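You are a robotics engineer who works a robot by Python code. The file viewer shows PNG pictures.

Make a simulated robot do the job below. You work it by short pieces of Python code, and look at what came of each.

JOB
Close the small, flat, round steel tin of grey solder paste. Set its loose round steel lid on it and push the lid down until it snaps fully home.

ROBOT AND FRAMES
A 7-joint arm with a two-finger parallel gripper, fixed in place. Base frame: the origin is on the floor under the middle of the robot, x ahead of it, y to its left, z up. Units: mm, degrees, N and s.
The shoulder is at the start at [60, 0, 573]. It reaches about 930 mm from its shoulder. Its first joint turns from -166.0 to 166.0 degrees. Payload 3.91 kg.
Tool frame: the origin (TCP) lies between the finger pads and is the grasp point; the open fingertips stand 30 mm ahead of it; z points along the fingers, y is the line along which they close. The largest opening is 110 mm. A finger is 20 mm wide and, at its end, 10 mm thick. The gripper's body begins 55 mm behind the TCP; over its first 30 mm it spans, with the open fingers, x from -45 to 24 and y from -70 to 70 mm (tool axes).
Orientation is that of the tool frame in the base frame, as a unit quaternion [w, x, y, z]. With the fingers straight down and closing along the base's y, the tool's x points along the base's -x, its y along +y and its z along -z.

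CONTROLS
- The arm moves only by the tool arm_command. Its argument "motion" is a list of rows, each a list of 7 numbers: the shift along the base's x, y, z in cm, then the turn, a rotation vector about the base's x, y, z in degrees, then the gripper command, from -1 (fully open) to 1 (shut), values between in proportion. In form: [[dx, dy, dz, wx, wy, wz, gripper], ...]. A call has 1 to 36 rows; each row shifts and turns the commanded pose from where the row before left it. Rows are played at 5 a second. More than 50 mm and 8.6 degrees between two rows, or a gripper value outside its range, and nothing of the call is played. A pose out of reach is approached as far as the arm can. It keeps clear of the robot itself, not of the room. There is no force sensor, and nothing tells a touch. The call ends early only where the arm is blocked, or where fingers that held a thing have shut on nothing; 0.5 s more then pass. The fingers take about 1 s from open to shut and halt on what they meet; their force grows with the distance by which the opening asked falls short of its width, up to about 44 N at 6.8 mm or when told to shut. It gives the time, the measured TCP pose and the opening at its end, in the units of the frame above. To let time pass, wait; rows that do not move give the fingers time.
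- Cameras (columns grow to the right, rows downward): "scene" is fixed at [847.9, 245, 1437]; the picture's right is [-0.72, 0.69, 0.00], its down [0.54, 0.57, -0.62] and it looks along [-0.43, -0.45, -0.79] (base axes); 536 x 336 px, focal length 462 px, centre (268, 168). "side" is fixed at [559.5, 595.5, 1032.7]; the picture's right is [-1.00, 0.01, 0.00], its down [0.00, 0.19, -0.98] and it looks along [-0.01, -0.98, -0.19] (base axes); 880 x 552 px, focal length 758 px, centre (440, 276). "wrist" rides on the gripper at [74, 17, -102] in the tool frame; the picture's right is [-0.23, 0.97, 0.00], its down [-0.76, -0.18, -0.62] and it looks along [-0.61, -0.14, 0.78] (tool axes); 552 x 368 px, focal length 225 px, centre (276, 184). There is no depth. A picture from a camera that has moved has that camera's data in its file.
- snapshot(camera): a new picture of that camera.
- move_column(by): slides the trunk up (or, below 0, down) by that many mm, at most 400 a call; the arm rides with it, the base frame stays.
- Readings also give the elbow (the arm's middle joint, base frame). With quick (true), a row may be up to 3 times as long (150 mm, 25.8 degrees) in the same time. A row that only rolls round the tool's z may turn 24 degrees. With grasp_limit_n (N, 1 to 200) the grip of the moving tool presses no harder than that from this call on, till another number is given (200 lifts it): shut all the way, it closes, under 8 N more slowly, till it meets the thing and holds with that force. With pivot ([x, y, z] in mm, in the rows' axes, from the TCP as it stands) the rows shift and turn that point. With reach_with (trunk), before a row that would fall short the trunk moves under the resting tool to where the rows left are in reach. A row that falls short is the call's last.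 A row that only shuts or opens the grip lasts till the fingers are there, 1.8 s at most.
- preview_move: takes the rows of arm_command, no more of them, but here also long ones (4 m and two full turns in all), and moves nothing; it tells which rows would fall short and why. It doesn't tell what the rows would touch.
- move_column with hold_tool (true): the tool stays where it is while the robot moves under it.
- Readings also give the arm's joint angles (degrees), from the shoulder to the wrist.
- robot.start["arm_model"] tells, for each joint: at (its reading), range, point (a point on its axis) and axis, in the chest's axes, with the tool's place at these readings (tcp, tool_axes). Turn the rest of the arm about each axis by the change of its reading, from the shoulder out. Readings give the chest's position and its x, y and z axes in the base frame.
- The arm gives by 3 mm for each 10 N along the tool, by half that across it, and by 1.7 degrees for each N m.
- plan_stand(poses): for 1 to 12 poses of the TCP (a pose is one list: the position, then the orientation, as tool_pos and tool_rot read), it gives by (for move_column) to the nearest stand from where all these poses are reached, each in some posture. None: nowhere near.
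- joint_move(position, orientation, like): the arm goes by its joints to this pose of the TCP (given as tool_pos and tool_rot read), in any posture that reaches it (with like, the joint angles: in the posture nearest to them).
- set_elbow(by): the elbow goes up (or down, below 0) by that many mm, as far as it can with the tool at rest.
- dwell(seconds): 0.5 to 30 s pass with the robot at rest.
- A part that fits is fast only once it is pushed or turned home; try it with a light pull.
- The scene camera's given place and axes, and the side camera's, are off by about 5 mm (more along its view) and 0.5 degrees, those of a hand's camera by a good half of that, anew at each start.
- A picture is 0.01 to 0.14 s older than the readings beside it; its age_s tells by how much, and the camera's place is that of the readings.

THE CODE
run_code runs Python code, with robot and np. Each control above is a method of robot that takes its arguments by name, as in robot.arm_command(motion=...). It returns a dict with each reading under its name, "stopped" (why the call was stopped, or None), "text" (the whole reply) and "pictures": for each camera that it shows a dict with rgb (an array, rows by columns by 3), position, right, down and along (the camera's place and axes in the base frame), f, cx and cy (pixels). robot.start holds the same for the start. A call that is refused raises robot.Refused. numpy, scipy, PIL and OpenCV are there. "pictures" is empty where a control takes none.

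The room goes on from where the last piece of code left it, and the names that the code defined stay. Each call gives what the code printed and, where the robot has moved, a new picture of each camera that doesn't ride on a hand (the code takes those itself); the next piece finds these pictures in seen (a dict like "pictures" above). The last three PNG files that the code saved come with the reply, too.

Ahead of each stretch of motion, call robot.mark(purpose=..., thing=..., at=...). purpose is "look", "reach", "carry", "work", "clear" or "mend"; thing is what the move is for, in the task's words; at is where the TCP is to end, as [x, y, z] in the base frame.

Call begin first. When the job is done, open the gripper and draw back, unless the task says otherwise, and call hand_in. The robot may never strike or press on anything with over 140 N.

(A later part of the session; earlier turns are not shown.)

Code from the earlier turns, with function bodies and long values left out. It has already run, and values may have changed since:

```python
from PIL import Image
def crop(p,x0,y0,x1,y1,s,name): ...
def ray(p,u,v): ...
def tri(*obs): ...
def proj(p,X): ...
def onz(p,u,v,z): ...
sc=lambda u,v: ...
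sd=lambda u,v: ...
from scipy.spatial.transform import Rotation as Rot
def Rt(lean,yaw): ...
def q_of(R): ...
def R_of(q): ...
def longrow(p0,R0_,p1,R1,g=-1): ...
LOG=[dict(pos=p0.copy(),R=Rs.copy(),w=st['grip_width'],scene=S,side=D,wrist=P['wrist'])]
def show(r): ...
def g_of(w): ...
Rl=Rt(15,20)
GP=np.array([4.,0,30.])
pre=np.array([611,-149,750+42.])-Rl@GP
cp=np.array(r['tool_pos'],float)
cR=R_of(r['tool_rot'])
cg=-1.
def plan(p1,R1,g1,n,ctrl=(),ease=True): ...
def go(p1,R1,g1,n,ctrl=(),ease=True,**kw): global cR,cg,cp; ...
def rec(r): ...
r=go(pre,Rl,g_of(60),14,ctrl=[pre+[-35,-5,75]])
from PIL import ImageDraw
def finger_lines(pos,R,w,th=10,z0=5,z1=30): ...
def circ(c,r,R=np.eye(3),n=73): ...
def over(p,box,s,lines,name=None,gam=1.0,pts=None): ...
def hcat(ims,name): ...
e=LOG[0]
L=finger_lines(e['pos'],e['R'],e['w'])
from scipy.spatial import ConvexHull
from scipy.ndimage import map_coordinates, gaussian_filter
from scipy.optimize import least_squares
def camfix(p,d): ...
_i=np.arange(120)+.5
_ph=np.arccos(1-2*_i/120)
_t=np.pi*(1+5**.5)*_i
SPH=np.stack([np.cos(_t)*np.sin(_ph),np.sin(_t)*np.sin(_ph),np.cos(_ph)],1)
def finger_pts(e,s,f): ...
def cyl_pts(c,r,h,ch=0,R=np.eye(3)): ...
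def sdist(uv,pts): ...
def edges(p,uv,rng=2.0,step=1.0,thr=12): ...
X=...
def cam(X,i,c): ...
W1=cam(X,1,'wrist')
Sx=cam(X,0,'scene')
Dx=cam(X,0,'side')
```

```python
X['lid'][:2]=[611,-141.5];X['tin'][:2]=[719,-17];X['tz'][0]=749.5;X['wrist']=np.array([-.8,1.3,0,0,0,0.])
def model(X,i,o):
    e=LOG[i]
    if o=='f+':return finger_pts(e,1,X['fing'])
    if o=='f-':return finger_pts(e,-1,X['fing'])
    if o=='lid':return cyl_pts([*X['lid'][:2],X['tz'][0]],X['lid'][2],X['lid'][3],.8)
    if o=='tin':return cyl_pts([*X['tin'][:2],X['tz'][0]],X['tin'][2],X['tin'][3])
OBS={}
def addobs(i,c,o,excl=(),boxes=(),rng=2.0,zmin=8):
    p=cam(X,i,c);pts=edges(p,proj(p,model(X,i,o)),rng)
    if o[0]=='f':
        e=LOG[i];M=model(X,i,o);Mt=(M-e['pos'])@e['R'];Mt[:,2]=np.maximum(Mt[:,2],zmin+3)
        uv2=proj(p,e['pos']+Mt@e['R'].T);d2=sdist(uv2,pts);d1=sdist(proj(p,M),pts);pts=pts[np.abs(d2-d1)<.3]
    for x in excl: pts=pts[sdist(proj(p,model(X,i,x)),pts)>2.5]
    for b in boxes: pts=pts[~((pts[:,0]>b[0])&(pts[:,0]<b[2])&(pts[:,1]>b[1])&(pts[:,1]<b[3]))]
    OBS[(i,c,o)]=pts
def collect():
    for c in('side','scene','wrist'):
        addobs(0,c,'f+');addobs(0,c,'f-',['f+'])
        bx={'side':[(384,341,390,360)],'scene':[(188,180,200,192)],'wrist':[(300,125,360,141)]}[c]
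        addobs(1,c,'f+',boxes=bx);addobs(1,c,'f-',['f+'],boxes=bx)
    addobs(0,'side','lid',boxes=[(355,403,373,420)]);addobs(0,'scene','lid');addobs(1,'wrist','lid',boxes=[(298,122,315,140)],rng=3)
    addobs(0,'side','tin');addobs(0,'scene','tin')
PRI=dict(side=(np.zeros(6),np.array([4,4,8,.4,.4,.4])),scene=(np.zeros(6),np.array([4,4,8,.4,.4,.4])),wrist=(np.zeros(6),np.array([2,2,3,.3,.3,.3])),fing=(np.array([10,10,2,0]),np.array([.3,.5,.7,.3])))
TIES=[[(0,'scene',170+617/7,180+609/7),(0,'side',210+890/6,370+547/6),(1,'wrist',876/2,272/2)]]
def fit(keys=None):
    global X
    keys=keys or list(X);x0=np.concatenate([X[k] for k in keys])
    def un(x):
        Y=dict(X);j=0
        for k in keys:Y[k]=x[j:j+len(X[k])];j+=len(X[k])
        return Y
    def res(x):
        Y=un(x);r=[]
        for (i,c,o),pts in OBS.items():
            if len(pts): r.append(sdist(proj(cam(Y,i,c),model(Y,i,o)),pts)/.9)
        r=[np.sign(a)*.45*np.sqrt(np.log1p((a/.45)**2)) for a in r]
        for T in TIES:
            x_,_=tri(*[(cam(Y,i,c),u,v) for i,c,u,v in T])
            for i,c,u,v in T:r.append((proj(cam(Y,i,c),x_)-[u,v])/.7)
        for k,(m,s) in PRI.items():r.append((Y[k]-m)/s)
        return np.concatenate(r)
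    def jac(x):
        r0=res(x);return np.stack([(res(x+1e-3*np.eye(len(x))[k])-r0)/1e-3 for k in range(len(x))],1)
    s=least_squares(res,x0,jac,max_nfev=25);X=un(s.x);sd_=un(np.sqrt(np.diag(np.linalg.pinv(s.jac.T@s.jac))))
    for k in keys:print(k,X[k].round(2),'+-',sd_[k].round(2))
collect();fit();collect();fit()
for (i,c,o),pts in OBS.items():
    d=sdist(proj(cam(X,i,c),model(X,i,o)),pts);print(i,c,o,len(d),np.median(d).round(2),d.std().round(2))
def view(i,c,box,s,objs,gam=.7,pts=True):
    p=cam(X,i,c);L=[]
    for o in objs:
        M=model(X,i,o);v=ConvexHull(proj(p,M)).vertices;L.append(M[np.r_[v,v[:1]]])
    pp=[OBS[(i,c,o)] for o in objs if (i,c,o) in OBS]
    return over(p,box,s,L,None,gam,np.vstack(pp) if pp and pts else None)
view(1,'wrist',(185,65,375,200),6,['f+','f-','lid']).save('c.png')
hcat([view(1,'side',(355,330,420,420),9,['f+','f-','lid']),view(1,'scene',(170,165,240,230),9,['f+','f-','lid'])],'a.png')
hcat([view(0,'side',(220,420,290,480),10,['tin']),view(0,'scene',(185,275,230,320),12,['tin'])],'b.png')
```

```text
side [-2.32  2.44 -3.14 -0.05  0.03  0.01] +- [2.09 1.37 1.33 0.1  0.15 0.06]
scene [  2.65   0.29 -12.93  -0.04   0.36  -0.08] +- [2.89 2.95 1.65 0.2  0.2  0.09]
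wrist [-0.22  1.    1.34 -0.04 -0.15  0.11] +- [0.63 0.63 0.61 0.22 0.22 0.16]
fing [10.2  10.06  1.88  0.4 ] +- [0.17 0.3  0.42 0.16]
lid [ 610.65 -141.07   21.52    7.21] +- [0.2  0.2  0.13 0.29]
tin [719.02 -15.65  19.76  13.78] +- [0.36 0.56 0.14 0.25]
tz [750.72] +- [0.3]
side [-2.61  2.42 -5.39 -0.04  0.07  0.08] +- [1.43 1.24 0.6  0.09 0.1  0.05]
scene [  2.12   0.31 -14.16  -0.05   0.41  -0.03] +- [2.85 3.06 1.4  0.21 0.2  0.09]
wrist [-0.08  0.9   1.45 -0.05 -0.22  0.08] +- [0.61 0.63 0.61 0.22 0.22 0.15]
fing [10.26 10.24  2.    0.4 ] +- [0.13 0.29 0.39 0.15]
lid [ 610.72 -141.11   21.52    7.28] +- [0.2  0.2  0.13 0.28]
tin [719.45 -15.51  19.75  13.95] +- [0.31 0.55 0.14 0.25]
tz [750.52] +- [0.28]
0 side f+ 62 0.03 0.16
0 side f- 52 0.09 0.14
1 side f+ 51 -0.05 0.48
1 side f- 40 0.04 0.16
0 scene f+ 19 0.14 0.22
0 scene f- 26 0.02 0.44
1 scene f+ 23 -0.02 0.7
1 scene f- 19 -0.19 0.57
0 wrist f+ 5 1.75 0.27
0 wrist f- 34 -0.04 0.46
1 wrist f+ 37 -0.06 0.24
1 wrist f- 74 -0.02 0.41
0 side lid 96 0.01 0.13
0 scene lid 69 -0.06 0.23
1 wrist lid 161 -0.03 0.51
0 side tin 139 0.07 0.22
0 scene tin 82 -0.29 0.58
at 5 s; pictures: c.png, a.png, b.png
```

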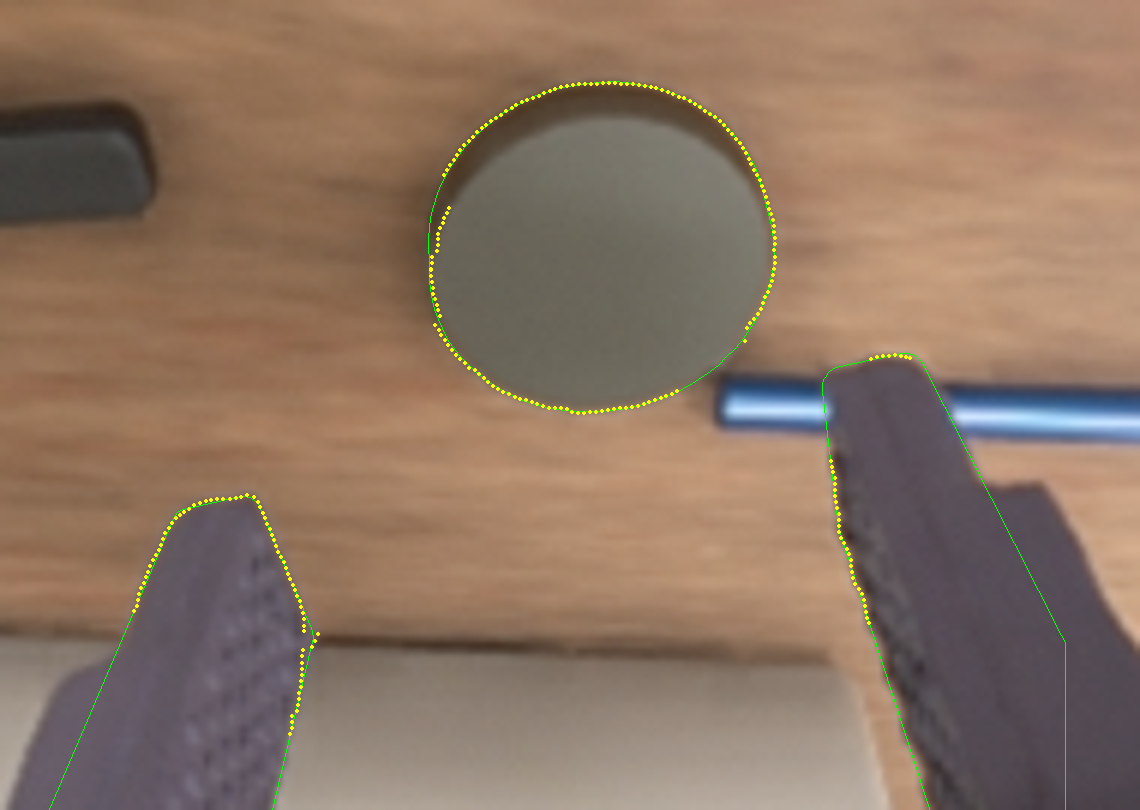

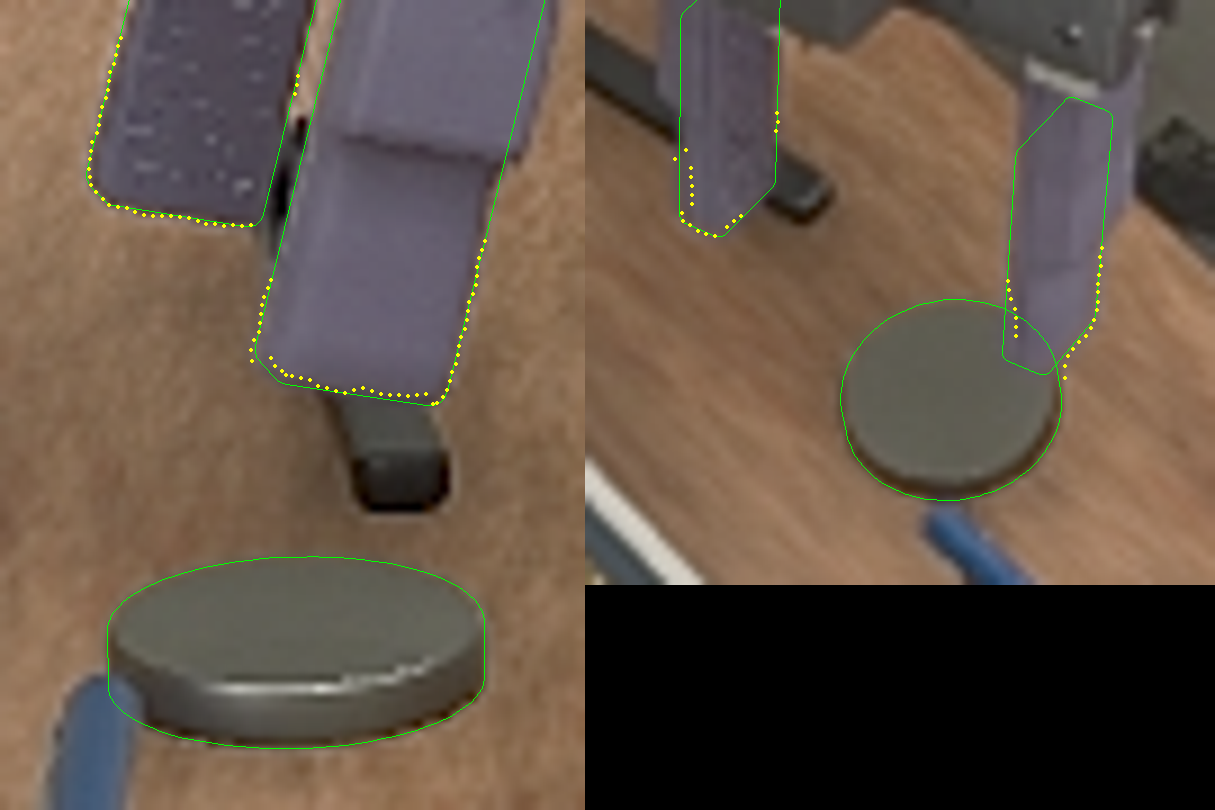

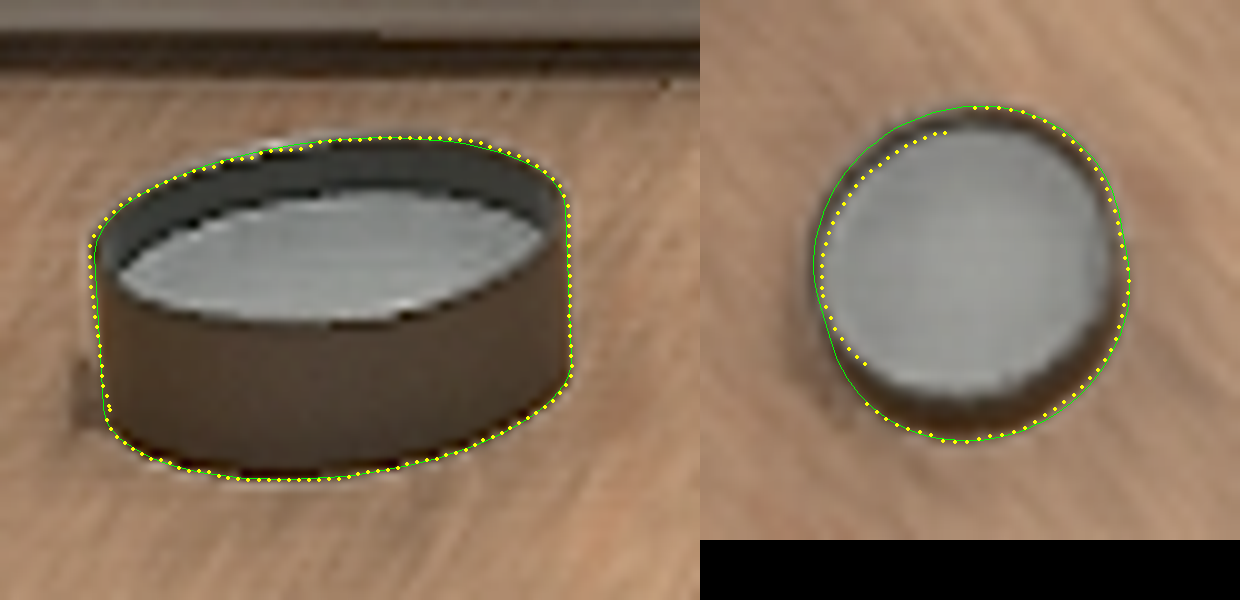

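```python
tgt=np.array([610.7,-141.1,752.8])-Rl@GP
off=LOG[1]['pos']-cp
robot.mark(purpose='reach',thing='round steel lid',at=tgt.round(1).tolist())
r=go(tgt-off,Rl,g_of(55),8,ctrl=[tgt-off+[0,0,25],tgt-off+[0,0,12]])
e=rec(r);i=len(LOG)-1;print(tgt)
view(i,'wrist',(185,85,375,220),6,['f+','f-','lid']).save('c.png')
hcat([view(i,'side',(355,360,420,430),9,['f+','f-','lid']),view(i,'scene',(175,170,245,240),9,['f+','f-','lid'])],'a.png')
```

```text
{'stopped': None, 't': 7.2, 'tool_pos': [605.5, -140.8, 783.1], 'tool_rot': [0.131, -0.172, 0.976, 0.026], 'grip_width': 54.1, 'joint angles': [7.5, 21.8, -15.4, 72.8, 16.5, 75.0, -44.0], 'chest position': [1.2, -0.8, 632.7], 'trunk travel left (down, up)': [-188.0, 2.0]}
cmd [ 606.4 -140.9  781.8] err [-0.9  0.1  1.3] rot err [ 0.42 -0.21  0.03]
LOG 2
[ 607.03438308 -142.43417545  782.81305097]
at 7 s; pictures: scene, side, c.png, a.png
```

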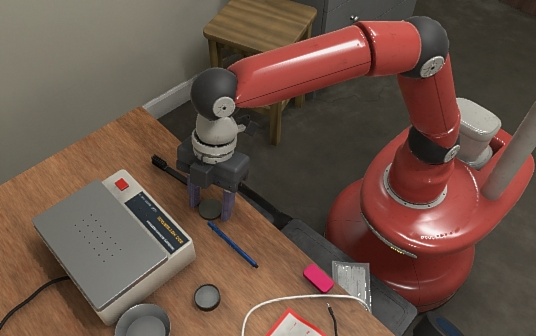

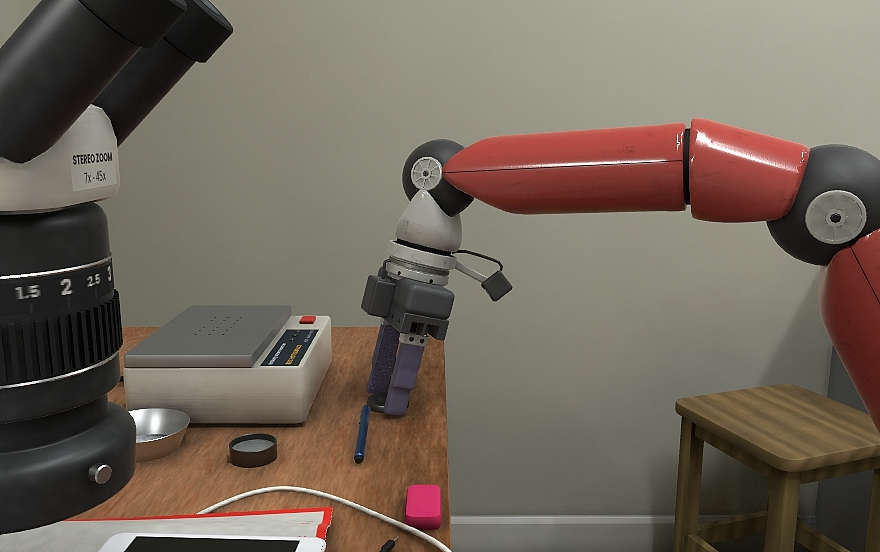

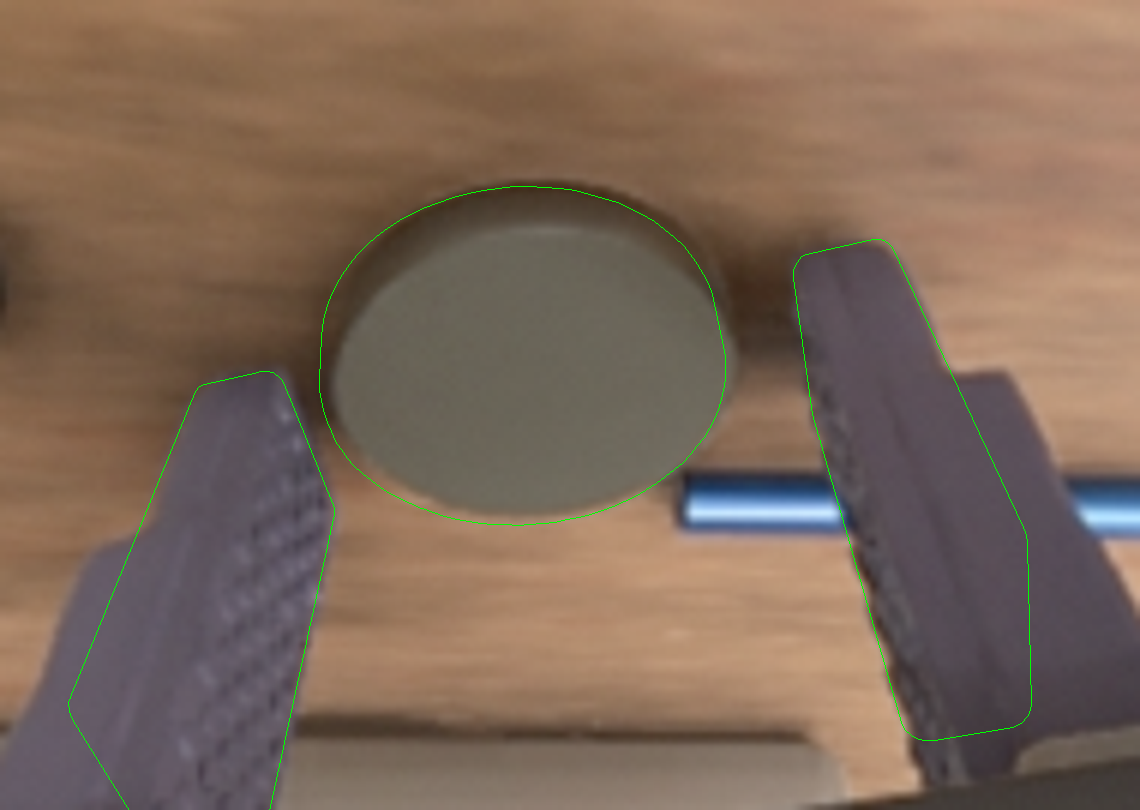

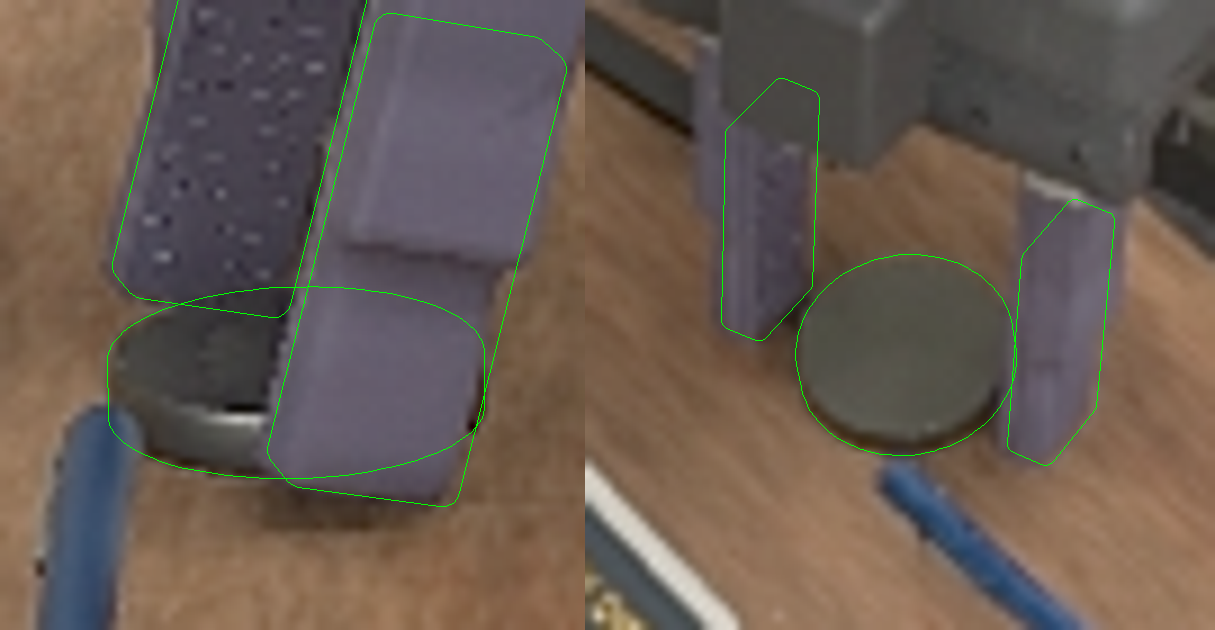

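```python
LOG[1]['cmd']=(pre.copy(),Rl.copy());LOG[2]['cmd']=(cp.copy(),cR.copy())
def pose(X,i):
    e=LOG[i];d=X.get('p%d'%i,np.zeros(6));dR=Rot.from_rotvec(d[3:],degrees=True).as_matrix()
    return dict(pos=e['pos']+d[:3],R=dR@e['R'],w=e['w'],dR=dR)
def addpose(i,usecmd=True):
    e=LOG[i];m=np.zeros(6)
    if 'cmd' in e and usecmd: m=.5*np.r_[e['cmd'][0]-e['pos'],Rot.from_matrix(e['cmd'][1]@e['R'].T).as_rotvec(degrees=True)]
    X['p%d'%i]=m.copy();PRI['p%d'%i]=(m,np.array([.5,.5,.5,.15,.15,.15]))
def cam(X,i,c):
    p=camfix(LOG[i][c],X[c])
    if c=='wrist':
        q=pose(X,i);p['position']=q['pos']+q['dR']@(p['position']-LOG[i]['pos'])
        for k in('right','down','along'):p[k]=q['dR']@p[k]
    return p
def model(X,i,o):
    e=pose(X,i)
    if o=='f+':return finger_pts(e,1,X['fing'])
    if o=='f-':return finger_pts(e,-1,X['fing'])
    if o=='lid':return cyl_pts([*X['lid'][:2],X['tz'][0]],X['lid'][2],X['lid'][3],.8)
    if o=='tin':return cyl_pts([*X['tin'][:2],X['tz'][0]],X['tin'][2],X['tin'][3])
    if o=='held':
        c,R=heldpose(X,i);return cyl_pts(c,X['lid'][2],X['lid'][3],.8,R)
for i in range(3):
    addpose(i);e=LOG[i];print(((e['wrist']['position']-e['pos'])@e['R']).round(2),(np.array(e['wrist']['along'])@e['R']).round(4))
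def collect2():
    collect()
    addobs(2,'wrist','lid',boxes=[(294,160,315,180),(225,110,258,143),(292,115,320,140)],rng=2.5)
    addobs(2,'side','f+',['f-']);addobs(2,'side','f-',['f+','lid']);addobs(2,'scene','f+',['lid']);addobs(2,'scene','f-',['lid'])
    a=OBS[(0,'scene','tin')];OBS[(0,'scene','tin')]=a[(a[:,0]>207)|(a[:,1]>307)]
collect2();fit();collect2();fit()
q=pose(X,2);print('lid bottom centre in tool',((np.r_[X['lid'][:2],X['tz']]-q['pos'])@q['R']).round(2),'tip clearance',[model(X,2,o)[:,2].min()-X['tz'][0] for o in('f+','f-')])
i=2
view(i,'wrist',(185,85,375,220),6,['f+','f-','lid']).save('c.png')
hcat([view(i,'side',(355,360,420,430),9,['f+','f-','lid']),view(i,'scene',(175,170,245,240),9,['f+','f-','lid'])],'a.png')
```

```text
[  73.21   15.9  -102.21] [-0.6082 -0.1427  0.7808]
[  75.03   17.77 -101.48] [-0.606  -0.1428  0.7826]
[  74.33   17.82 -100.14] [-0.606  -0.1431  0.7825]
side [-2.5   2.29 -4.15 -0.1   0.08 -0.01] +- [1.73 1.52 1.68 0.11 0.12 0.11]
scene [  2.96   1.01 -12.44  -0.02   0.38  -0.19] +- [2.87 3.08 2.11 0.21 0.2  0.13]
wrist [-0.14  0.52  1.41 -0.19 -0.19  0.03] +- [0.6  0.57 0.58 0.21 0.22 0.15]
fing [10.26 10.15  1.95  0.42] +- [0.13 0.27 0.38 0.15]
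lid [ 610.18 -140.31   21.42    7.23] +- [0.39 0.38 0.12 0.25]
tin [718.67 -15.15  19.83  13.73] +- [0.6  0.74 0.15 0.25]
tz [750.17] +- [0.42]
p0 [ 0.05  0.05 -0.43  0.02  0.    0.01] +- [0.46 0.47 0.44 0.12 0.15 0.11]
p1 [-0.45  0.8  -0.48  0.03  0.05 -0.07] +- [0.35 0.36 0.36 0.13 0.14 0.13]
p2 [ 0.48 -0.16 -0.21 -0.19  0.07 -0.05] +- [0.36 0.37 0.36 0.14 0.14 0.14]
side [-2.54  2.37 -4.19 -0.1   0.08 -0.02] +- [1.71 1.53 1.68 0.11 0.12 0.11]
scene [  2.8    1.21 -12.48  -0.     0.39  -0.2 ] +- [2.87 3.04 2.1  0.21 0.2  0.13]
wrist [-0.14  0.57  1.3  -0.18 -0.19  0.04] +- [0.6  0.57 0.58 0.21 0.22 0.15]
fing [10.26 10.19  1.98  0.43] +- [0.13 0.27 0.39 0.15]
lid [ 610.16 -140.26   21.39    7.28] +- [0.39 0.38 0.12 0.25]
tin [718.66 -15.11  19.85  13.71] +- [0.6  0.74 0.15 0.25]
tz [750.14] +- [0.43]
p0 [ 0.05  0.03 -0.41  0.03  0.   -0.  ] +- [0.46 0.47 0.44 0.12 0.15 0.11]
p1 [-0.44  0.82 -0.5   0.02  0.04 -0.07] +- [0.35 0.36 0.36 0.13 0.14 0.13]
p2 [ 0.46 -0.17 -0.21 -0.2   0.07 -0.04] +- [0.36 0.36 0.36 0.14 0.14 0.14]
lid bottom centre in tool [ 4.55 -0.86 32.7 ] tip clearance [np.float64(1.6473605185741462), np.float64(1.4573990112868387)]
at 7 s; pictures: c.png, a.png
```

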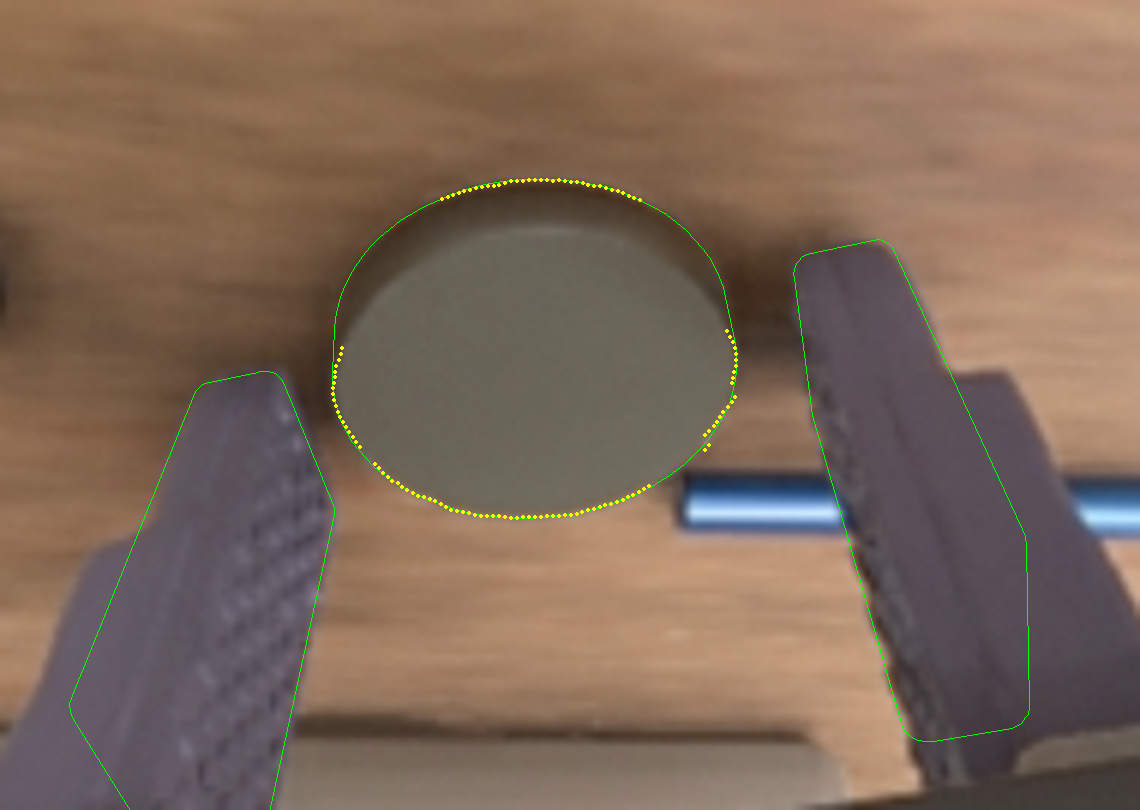

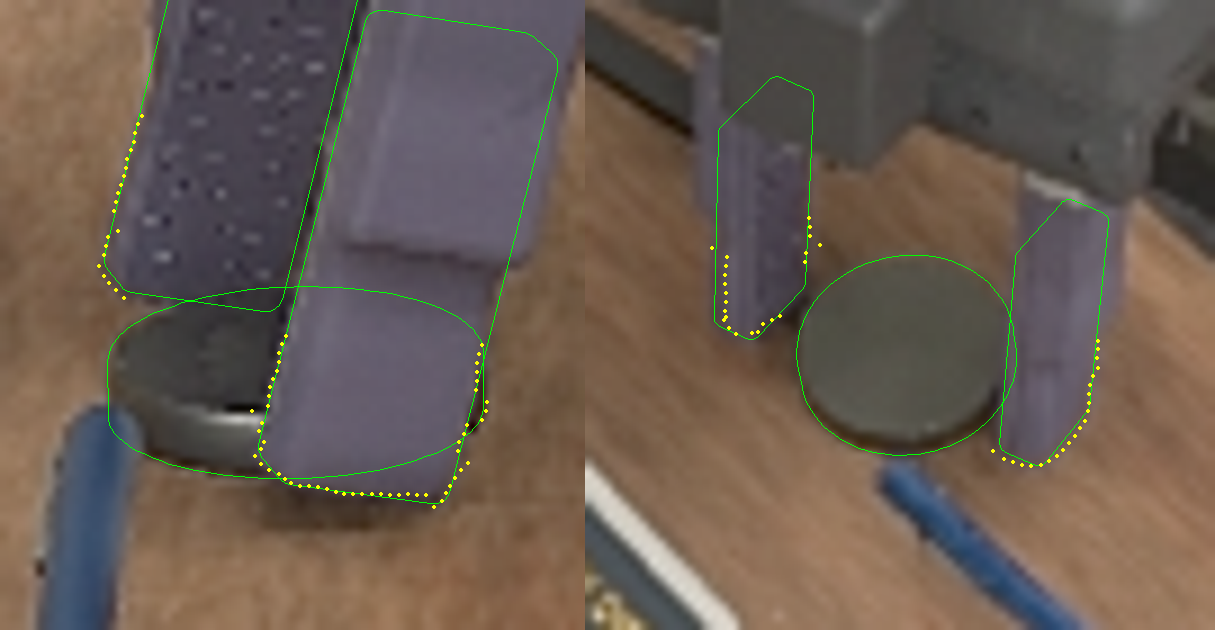

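```python
CM=np.array([74.,17,-102.])
_M=sum(LOG[i]['R'].T@np.stack([LOG[i]['wrist'][k] for k in('right','down','along')],1) for i in range(3));U,_,Vt=np.linalg.svd(_M);CMR=U@Vt
def cam(X,i,c):
    p=dict(LOG[i][c])
    if c=='wrist':
        q=pose(X,i);p['position']=q['pos']+q['R']@CM;p['right'],p['down'],p['along']=(q['R']@CMR).T
    return camfix(p,X[c])
def addpose(i,usecmd=True):
    e=LOG[i];w=e['wrist'];Rc=np.stack([w[k] for k in('right','down','along')],1)@CMR.T
    L=[np.zeros(6),np.r_[w['position']-e['R']@CM-e['pos'],Rot.from_matrix(Rc@e['R'].T).as_rotvec(degrees=True)]]
    if 'cmd' in e and usecmd: L+=[np.r_[e['cmd'][0]-e['pos'],Rot.from_matrix(e['cmd'][1]@e['R'].T).as_rotvec(degrees=True)]]
    print(i,np.round(L[1:],2).tolist())
    m=np.mean(L,0);X['p%d'%i]=m.copy();PRI['p%d'%i]=(m,np.array([.5,.5,.5,.15,.15,.15]))
for i in range(3):addpose(i)
X['wrist'][:3]+=CMR.T@np.array([1,.8,.5])
fit();collect2();fit();collect2();fit()
q=pose(X,2);print('lid bottom centre in tool',((np.r_[X['lid'][:2],X['tz']]-q['pos'])@q['R']).round(2),'tip clearance',[model(X,2,o)[:,2].min()-X['tz'][0] for o in('f+','f-')])
for (i,c,o),pts in OBS.items():
    d=sdist(proj(cam(X,i,c),model(X,i,o)),pts);print(i,c,o,len(d),np.median(d).round(2),d.std().round(2))
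i=2
hcat([view(i,'side',(355,360,420,430),9,['f+','f-','lid']),view(i,'side',(355,360,420,430),9,[])],'a.png')
```

```text
0 [[0.79, -1.1, 0.2, 0.0, -0.11, 0.02]]
1 [[-1.07, 0.43, -0.77, 0.01, 0.06, -0.02], [-0.67, 1.57, -0.99, -0.04, 0.05, -0.1]]
2 [[-0.12, 0.84, -1.87, -0.05, 0.05, 0.01], [0.87, -0.07, -1.27, -0.42, 0.21, -0.03]]
side [-2.66  2.75 -2.69 -0.09  0.09 -0.09] +- [1.7  1.5  1.68 0.11 0.12 0.11]
scene [  2.49   1.16 -11.25   0.     0.41  -0.29] +- [2.86 3.08 2.11 0.21 0.2  0.13]
wrist [ 0.05 -0.46  2.18  0.03 -0.08  0.03] +- [0.58 0.56 0.59 0.21 0.21 0.14]
fing [10.25 10.19  1.86  0.25] +- [0.13 0.27 0.39 0.15]
lid [ 609.99 -140.32   21.31    7.34] +- [0.39 0.38 0.12 0.25]
tin [718.18 -15.17  19.81  13.66] +- [0.6  0.74 0.15 0.25]
tz [750.03] +- [0.42]
p0 [ 0.35 -0.4  -0.49  0.01 -0.04  0.02] +- [0.47 0.47 0.44 0.12 0.15 0.11]
p1 [-0.68  0.76 -0.56  0.06  0.07 -0.05] +- [0.35 0.36 0.35 0.13 0.14 0.13]
p2 [ 0.35 -0.05 -0.43 -0.13  0.08 -0.02] +- [0.36 0.36 0.36 0.14 0.14 0.14]
side [-2.72  2.94 -3.2  -0.07  0.09 -0.08] +- [1.7  1.53 1.65 0.11 0.12 0.11]
scene [ 2.650e+00  1.030e+00 -1.185e+01 -1.000e-02  4.000e-01 -2.800e-01] +- [2.86 3.08 2.07 0.21 0.2  0.13]
wrist [ 0.07 -0.3   2.01  0.06 -0.09  0.09] +- [0.55 0.52 0.42 0.2  0.19 0.09]
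fing [10.19 10.25  1.59  0.27] +- [0.12 0.23 0.36 0.14]
lid [ 610.13 -140.25   21.34    7.35] +- [0.39 0.37 0.11 0.25]
tin [718.33 -15.01  19.82  13.68] +- [0.6  0.73 0.15 0.25]
tz [749.97] +- [0.41]
p0 [ 0.27 -0.41 -0.48 -0.   -0.04  0.02] +- [0.46 0.47 0.44 0.12 0.15 0.11]
p1 [-0.62  0.74 -0.56  0.05  0.07 -0.05] +- [0.35 0.36 0.35 0.13 0.14 0.13]
p2 [ 0.38 -0.02 -0.47 -0.12  0.08 -0.03] +- [0.36 0.36 0.36 0.14 0.14 0.14]
side [-2.73  2.95 -3.2  -0.07  0.09 -0.08] +- [1.59 1.53 1.65 0.11 0.11 0.11]
scene [ 2.650e+00  1.030e+00 -1.185e+01 -1.000e-02  4.000e-01 -2.800e-01] +- [2.84 3.08 2.07 0.21 0.2  0.13]
wrist [ 0.07 -0.3   2.01  0.06 -0.09  0.08] +- [0.54 0.52 0.42 0.2  0.19 0.09]
fing [10.19 10.25  1.59  0.27] +- [0.12 0.23 0.35 0.14]
lid [ 610.12 -140.25   21.34    7.35] +- [0.39 0.37 0.1  0.25]
tin [718.34 -15.    19.82  13.68] +- [0.6  0.73 0.15 0.25]
tz [749.97] +- [0.41]
p0 [ 0.27 -0.41 -0.48  0.   -0.04  0.02] +- [0.46 0.47 0.44 0.12 0.15 0.11]
p1 [-0.63  0.74 -0.56  0.05  0.08 -0.05] +- [0.35 0.36 0.35 0.13 0.14 0.13]
p2 [ 0.39 -0.02 -0.47 -0.12  0.08 -0.02] +- [0.36 0.36 0.36 0.14 0.14 0.14]
lid bottom centre in tool [ 4.55 -1.05 32.6 ] tip clearance [np.float64(1.5206730470897583), np.float64(1.2490443653555303)]
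0 side f+ 63 -0.01 0.2
0 side f- 54 0.1 0.17
1 side f+ 52 -0.1 0.48
1 side f- 38 0.05 0.2
0 scene f+ 19 0.11 0.27
0 scene f- 26 0.01 0.41
1 scene f+ 23 -0.1 0.72
1 scene f- 20 -0.3 0.53
0 wrist f+ 84 0.2 0.29
0 wrist f- 78 0.09 0.15
1 wrist f+ 39 -0.1 0.35
1 wrist f- 76 -0.2 0.39
0 side lid 96 -0.0 0.16
0 scene lid 69 0.0 0.23
1 wrist lid 161 0.0 0.54
0 side tin 139 0.01 0.23
0 scene tin 53 -0.1 0.1
2 wrist lid 123 -0.01 0.27
2 side f+ 56 -0.16 0.58
2 side f- 21 0.1 0.3
2 scene f+ 23 0.2 0.28
2 scene f- 23 -0.71 0.61
at 7 s; pictures: a.png
```

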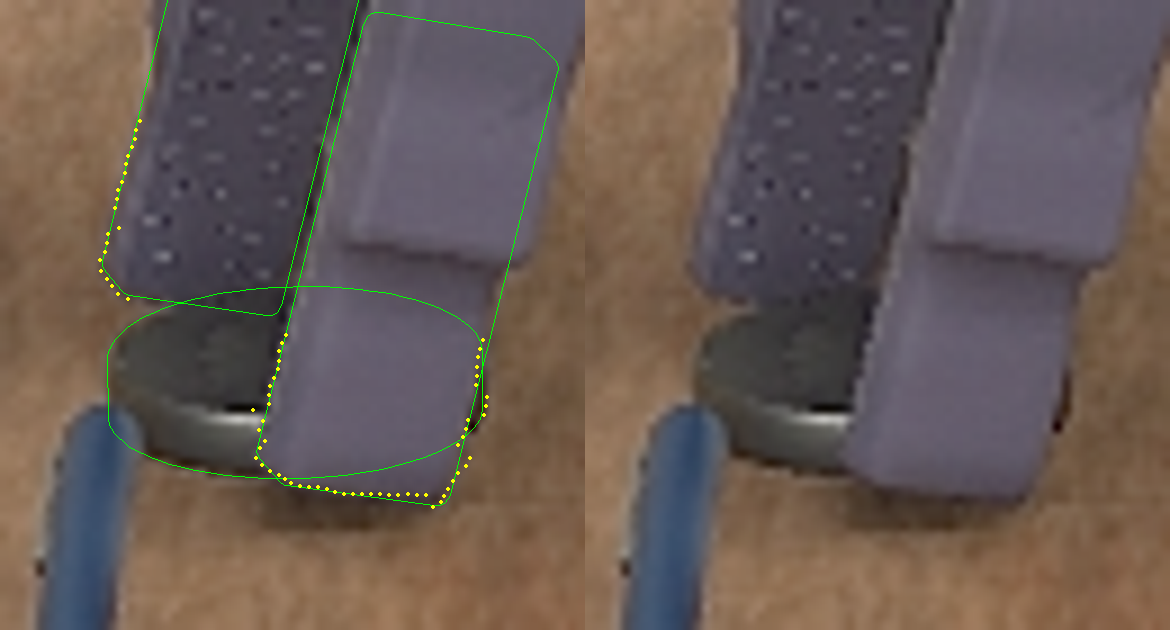

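```python
d=np.array([1.0,-0.7,-0.7])
robot.mark(purpose='reach',thing='round steel lid',at=(cp+d).round(1).tolist())
r=robot.arm_command(motion=[[*map(float,d/10),0,0,0,g_of(50)],[0,0,0,0,0,0,1.]],grasp_limit_n=22);cp=cp+d;cg=1.
show(r);e=rec(r);i=len(LOG)-1;e['cmd']=(cp.copy(),cR.copy());addpose(i)
view(i,'wrist',(185,85,375,220),6,['f+','f-','lid']).save('c.png')
hcat([view(i,'side',(355,360,420,430),9,['f+','f-','lid']),view(i,'scene',(175,170,245,240),9,['f+','f-','lid'])],'a.png')
```

```text
{'stopped': None, 't': 8.1, 'tool_pos': [606.5, -140.2, 781.8], 'tool_rot': [0.13, -0.173, 0.976, 0.025], 'grip_width': 44.8, 'joint angles': [7.5, 22.0, -15.4, 72.6, 16.4, 75.1, -44.0], 'chest position': [1.0, -0.7, 632.7], 'trunk travel left (down, up)': [-188.0, 2.0]}
LOG 3
3 [[0.02, -0.49, -0.07, -0.05, 0.01, 0.07], [0.87, -1.37, -0.67, -0.28, 0.12, -0.13]]
at 8 s; pictures: scene, side, c.png, a.png
```

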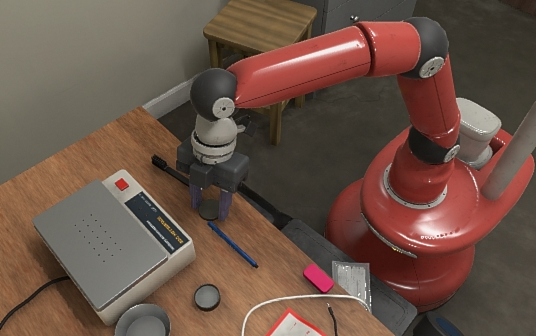

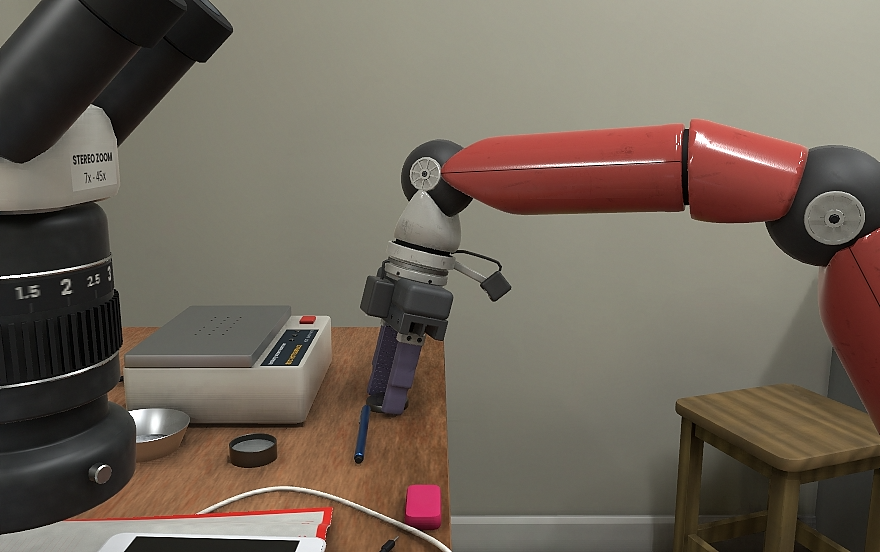

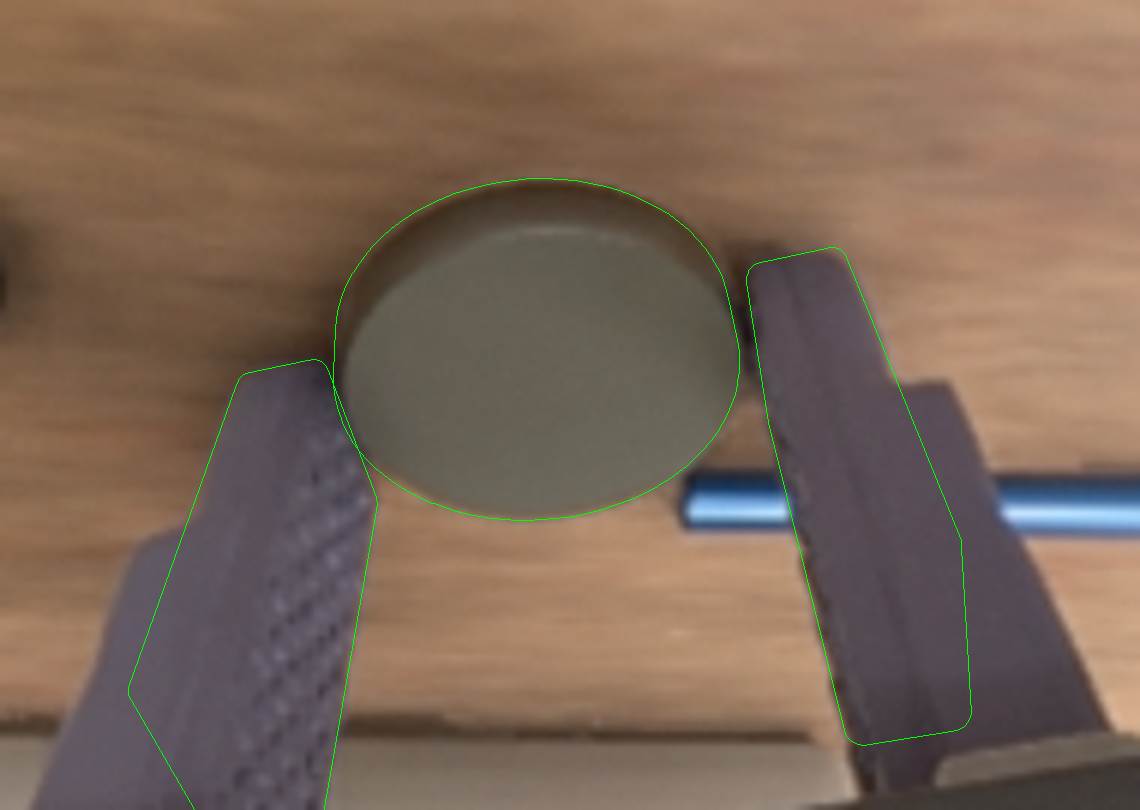

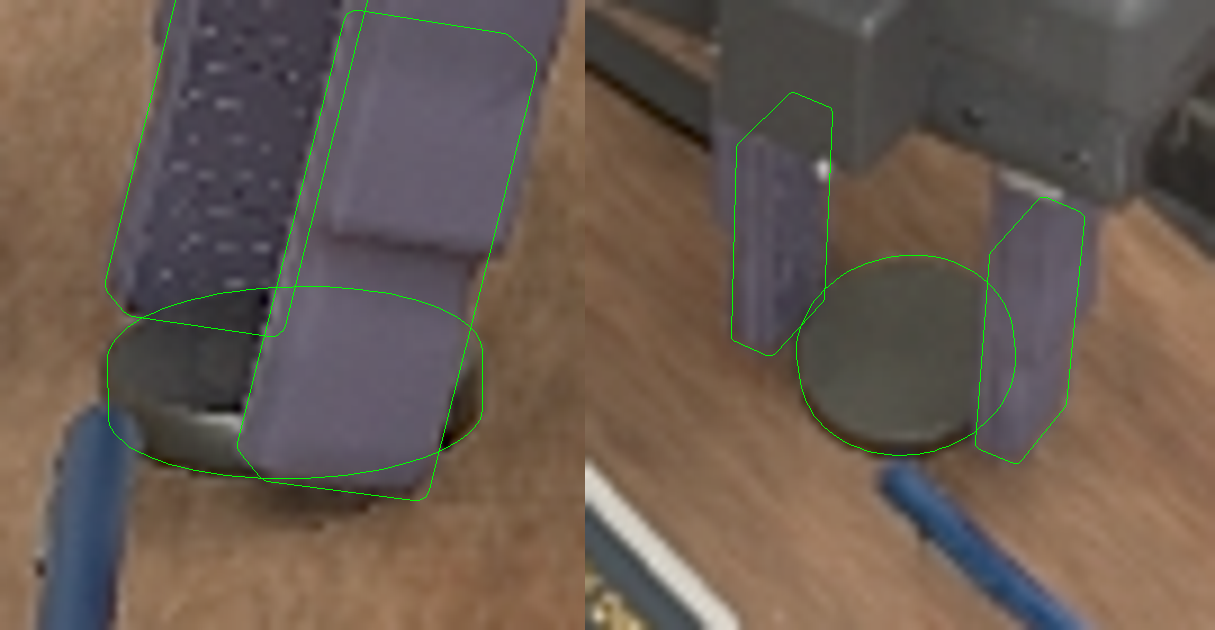

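```python
r=robot.snapshot(camera='wrist');print(r['text'])
over(r['pictures']['wrist'],(215,100,335,190),9,[],'c.png',0.6)
```

```text
taken
at 8 s; pictures: c.png
```

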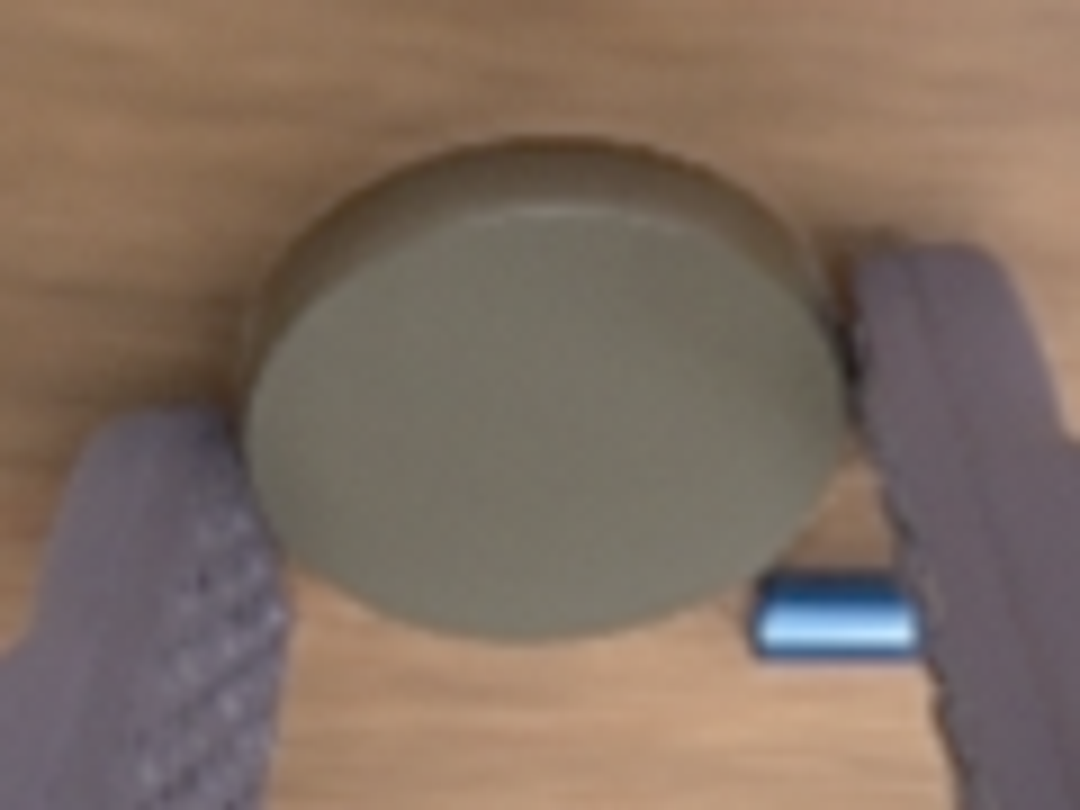

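```python
Sx=cam(X,0,'scene');Dx=cam(X,0,'side')
print('front top corner',tri((Sx,191.5,239),(Dx,304,368)))
print('front bottom',onz(Dx,303,427,750))
print('plate corner',tri((Sx,168,256),(Dx,255,355)))
Rtin=Rt(15,0)
hov=np.array([718.3,-15,794.])-Rtin@GP
ctrl=[cp+[0,0,45],np.array([600,-130,835.]),np.array([610,-10,832.])]
rows=plan(hov,Rtin,1.,16,ctrl)
p=cp.copy();R=cR.copy()
for w_ in rows:
    p=p+np.array(w_[:3])*10;R=Rot.from_rotvec(w_[3:6],degrees=True).as_matrix()@R
    pts=np.vstack([circ(p+R@GP,23)]+finger_lines(p,R,45,18))
    dd=np.hypot(np.maximum(684-pts[:,0],0),np.maximum(pts[:,1]+84,0)).min()
    print((p+R@GP).round(0),round(dd))
print(robot.preview_move(motion=rows)['text'])
```

```text
front top corner (array([685.65455357, -87.42552684, 807.30821806]), [np.float64(0.2777618060866948), np.float64(0.2777618060868772)])
front bottom [687.56871601 -83.51179164 750.        ]
plate corner (array([731.215519  , -81.86752726, 821.2018547 ]), [np.float64(1.6542560036736584), np.float64(1.654256003673785)])
[ 611. -140.  753.] 47
[ 611. -140.  758.] 47
[ 611. -139.  766.] 48
[ 610. -137.  774.] 49
[ 610. -133.  782.] 50
[ 610. -125.  789.] 51
[ 612. -112.  795.] 49
[616. -96. 798.] 45
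[623. -77. 800.] 39
[634. -57. 800.] 32
[648. -40. 799.] 20
[666. -27. 798.] 18
[684. -19. 797.] 25
[701. -15. 795.] 28
[714. -15. 794.] 29
[718. -15. 794.] 28
every row is in reach
at 8 s; pictures: scene, side
```

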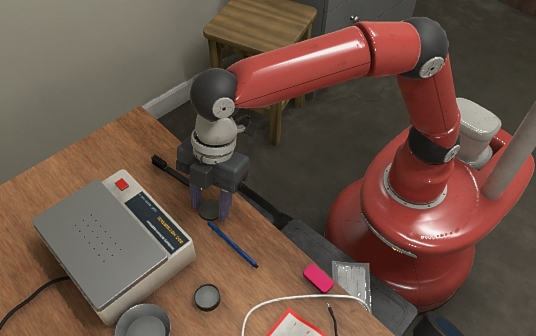

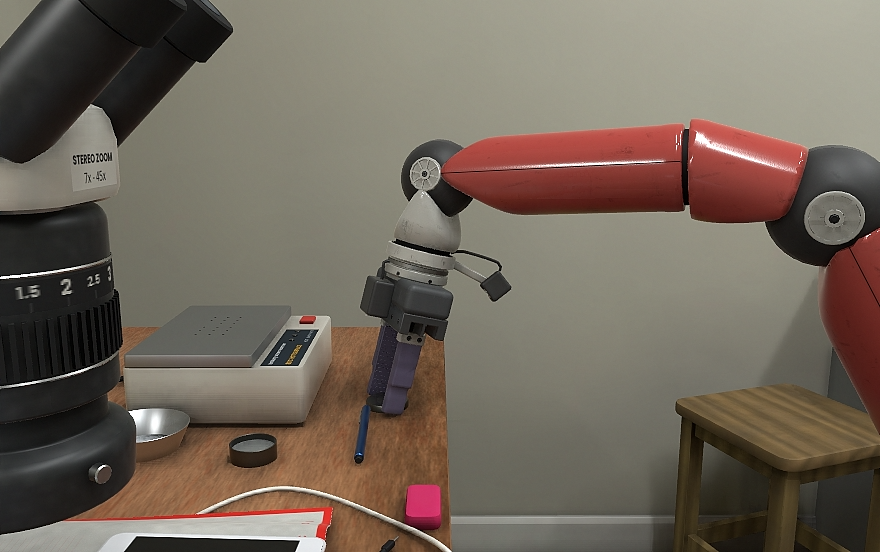

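```python
robot.mark(purpose='carry',thing='round steel lid',at=hov.round(1).tolist())
ctrl[2]=np.array([605,-5,832.])
r=go(hov,Rtin,1.,16,ctrl)
e=rec(r);i=len(LOG)-1;e['cmd']=(cp.copy(),cR.copy());addpose(i)
X['held']=np.array([4.55,0,32.0,0,0.])   # lid's bottom centre in the tool frame, and its tilts
def heldpose(X,i):
    q=pose(X,i);h=X.get('held%d'%i,X['held'])
    return q['pos']+q['R']@h[:3], q['R']@Rtin.T@Rot.from_rotvec([h[3],h[4],0],degrees=True).as_matrix()
view(i,'wrist',(195,60,355,200),7,['f+','f-','held','tin']).save('c.png')
hcat([view(i,'side',(215,375,295,475),9,['f+','f-','held','tin']),view(i,'scene',(175,255,235,320),9,['f+','f-','held','tin'])],'a.png')
```

```text
{'stopped': None, 't': 12.0, 'tool_pos': [714.0, -13.0, 824.6], 'tool_rot': [0.133, -0.002, 0.991, -0.003], 'grip_width': 44.8, 'joint angles': [-3.3, 42.9, -15.5, 29.9, 12.2, 92.7, -4.8], 'chest position': [1.4, 0.8, 633.0], 'trunk travel left (down, up)': [-188.0, 2.0]}
cmd [714.4 -15.  824. ] err [-0.4  2.   0.6] rot err [-0.37 -0.29  0.18]
LOG 4
4 [[1.63, -1.3, 0.53, 0.13, 0.11, 0.12], [0.4, -2.0, -0.59, 0.37, 0.29, -0.18]]
at 12 s; pictures: scene, side, c.png, a.png
```

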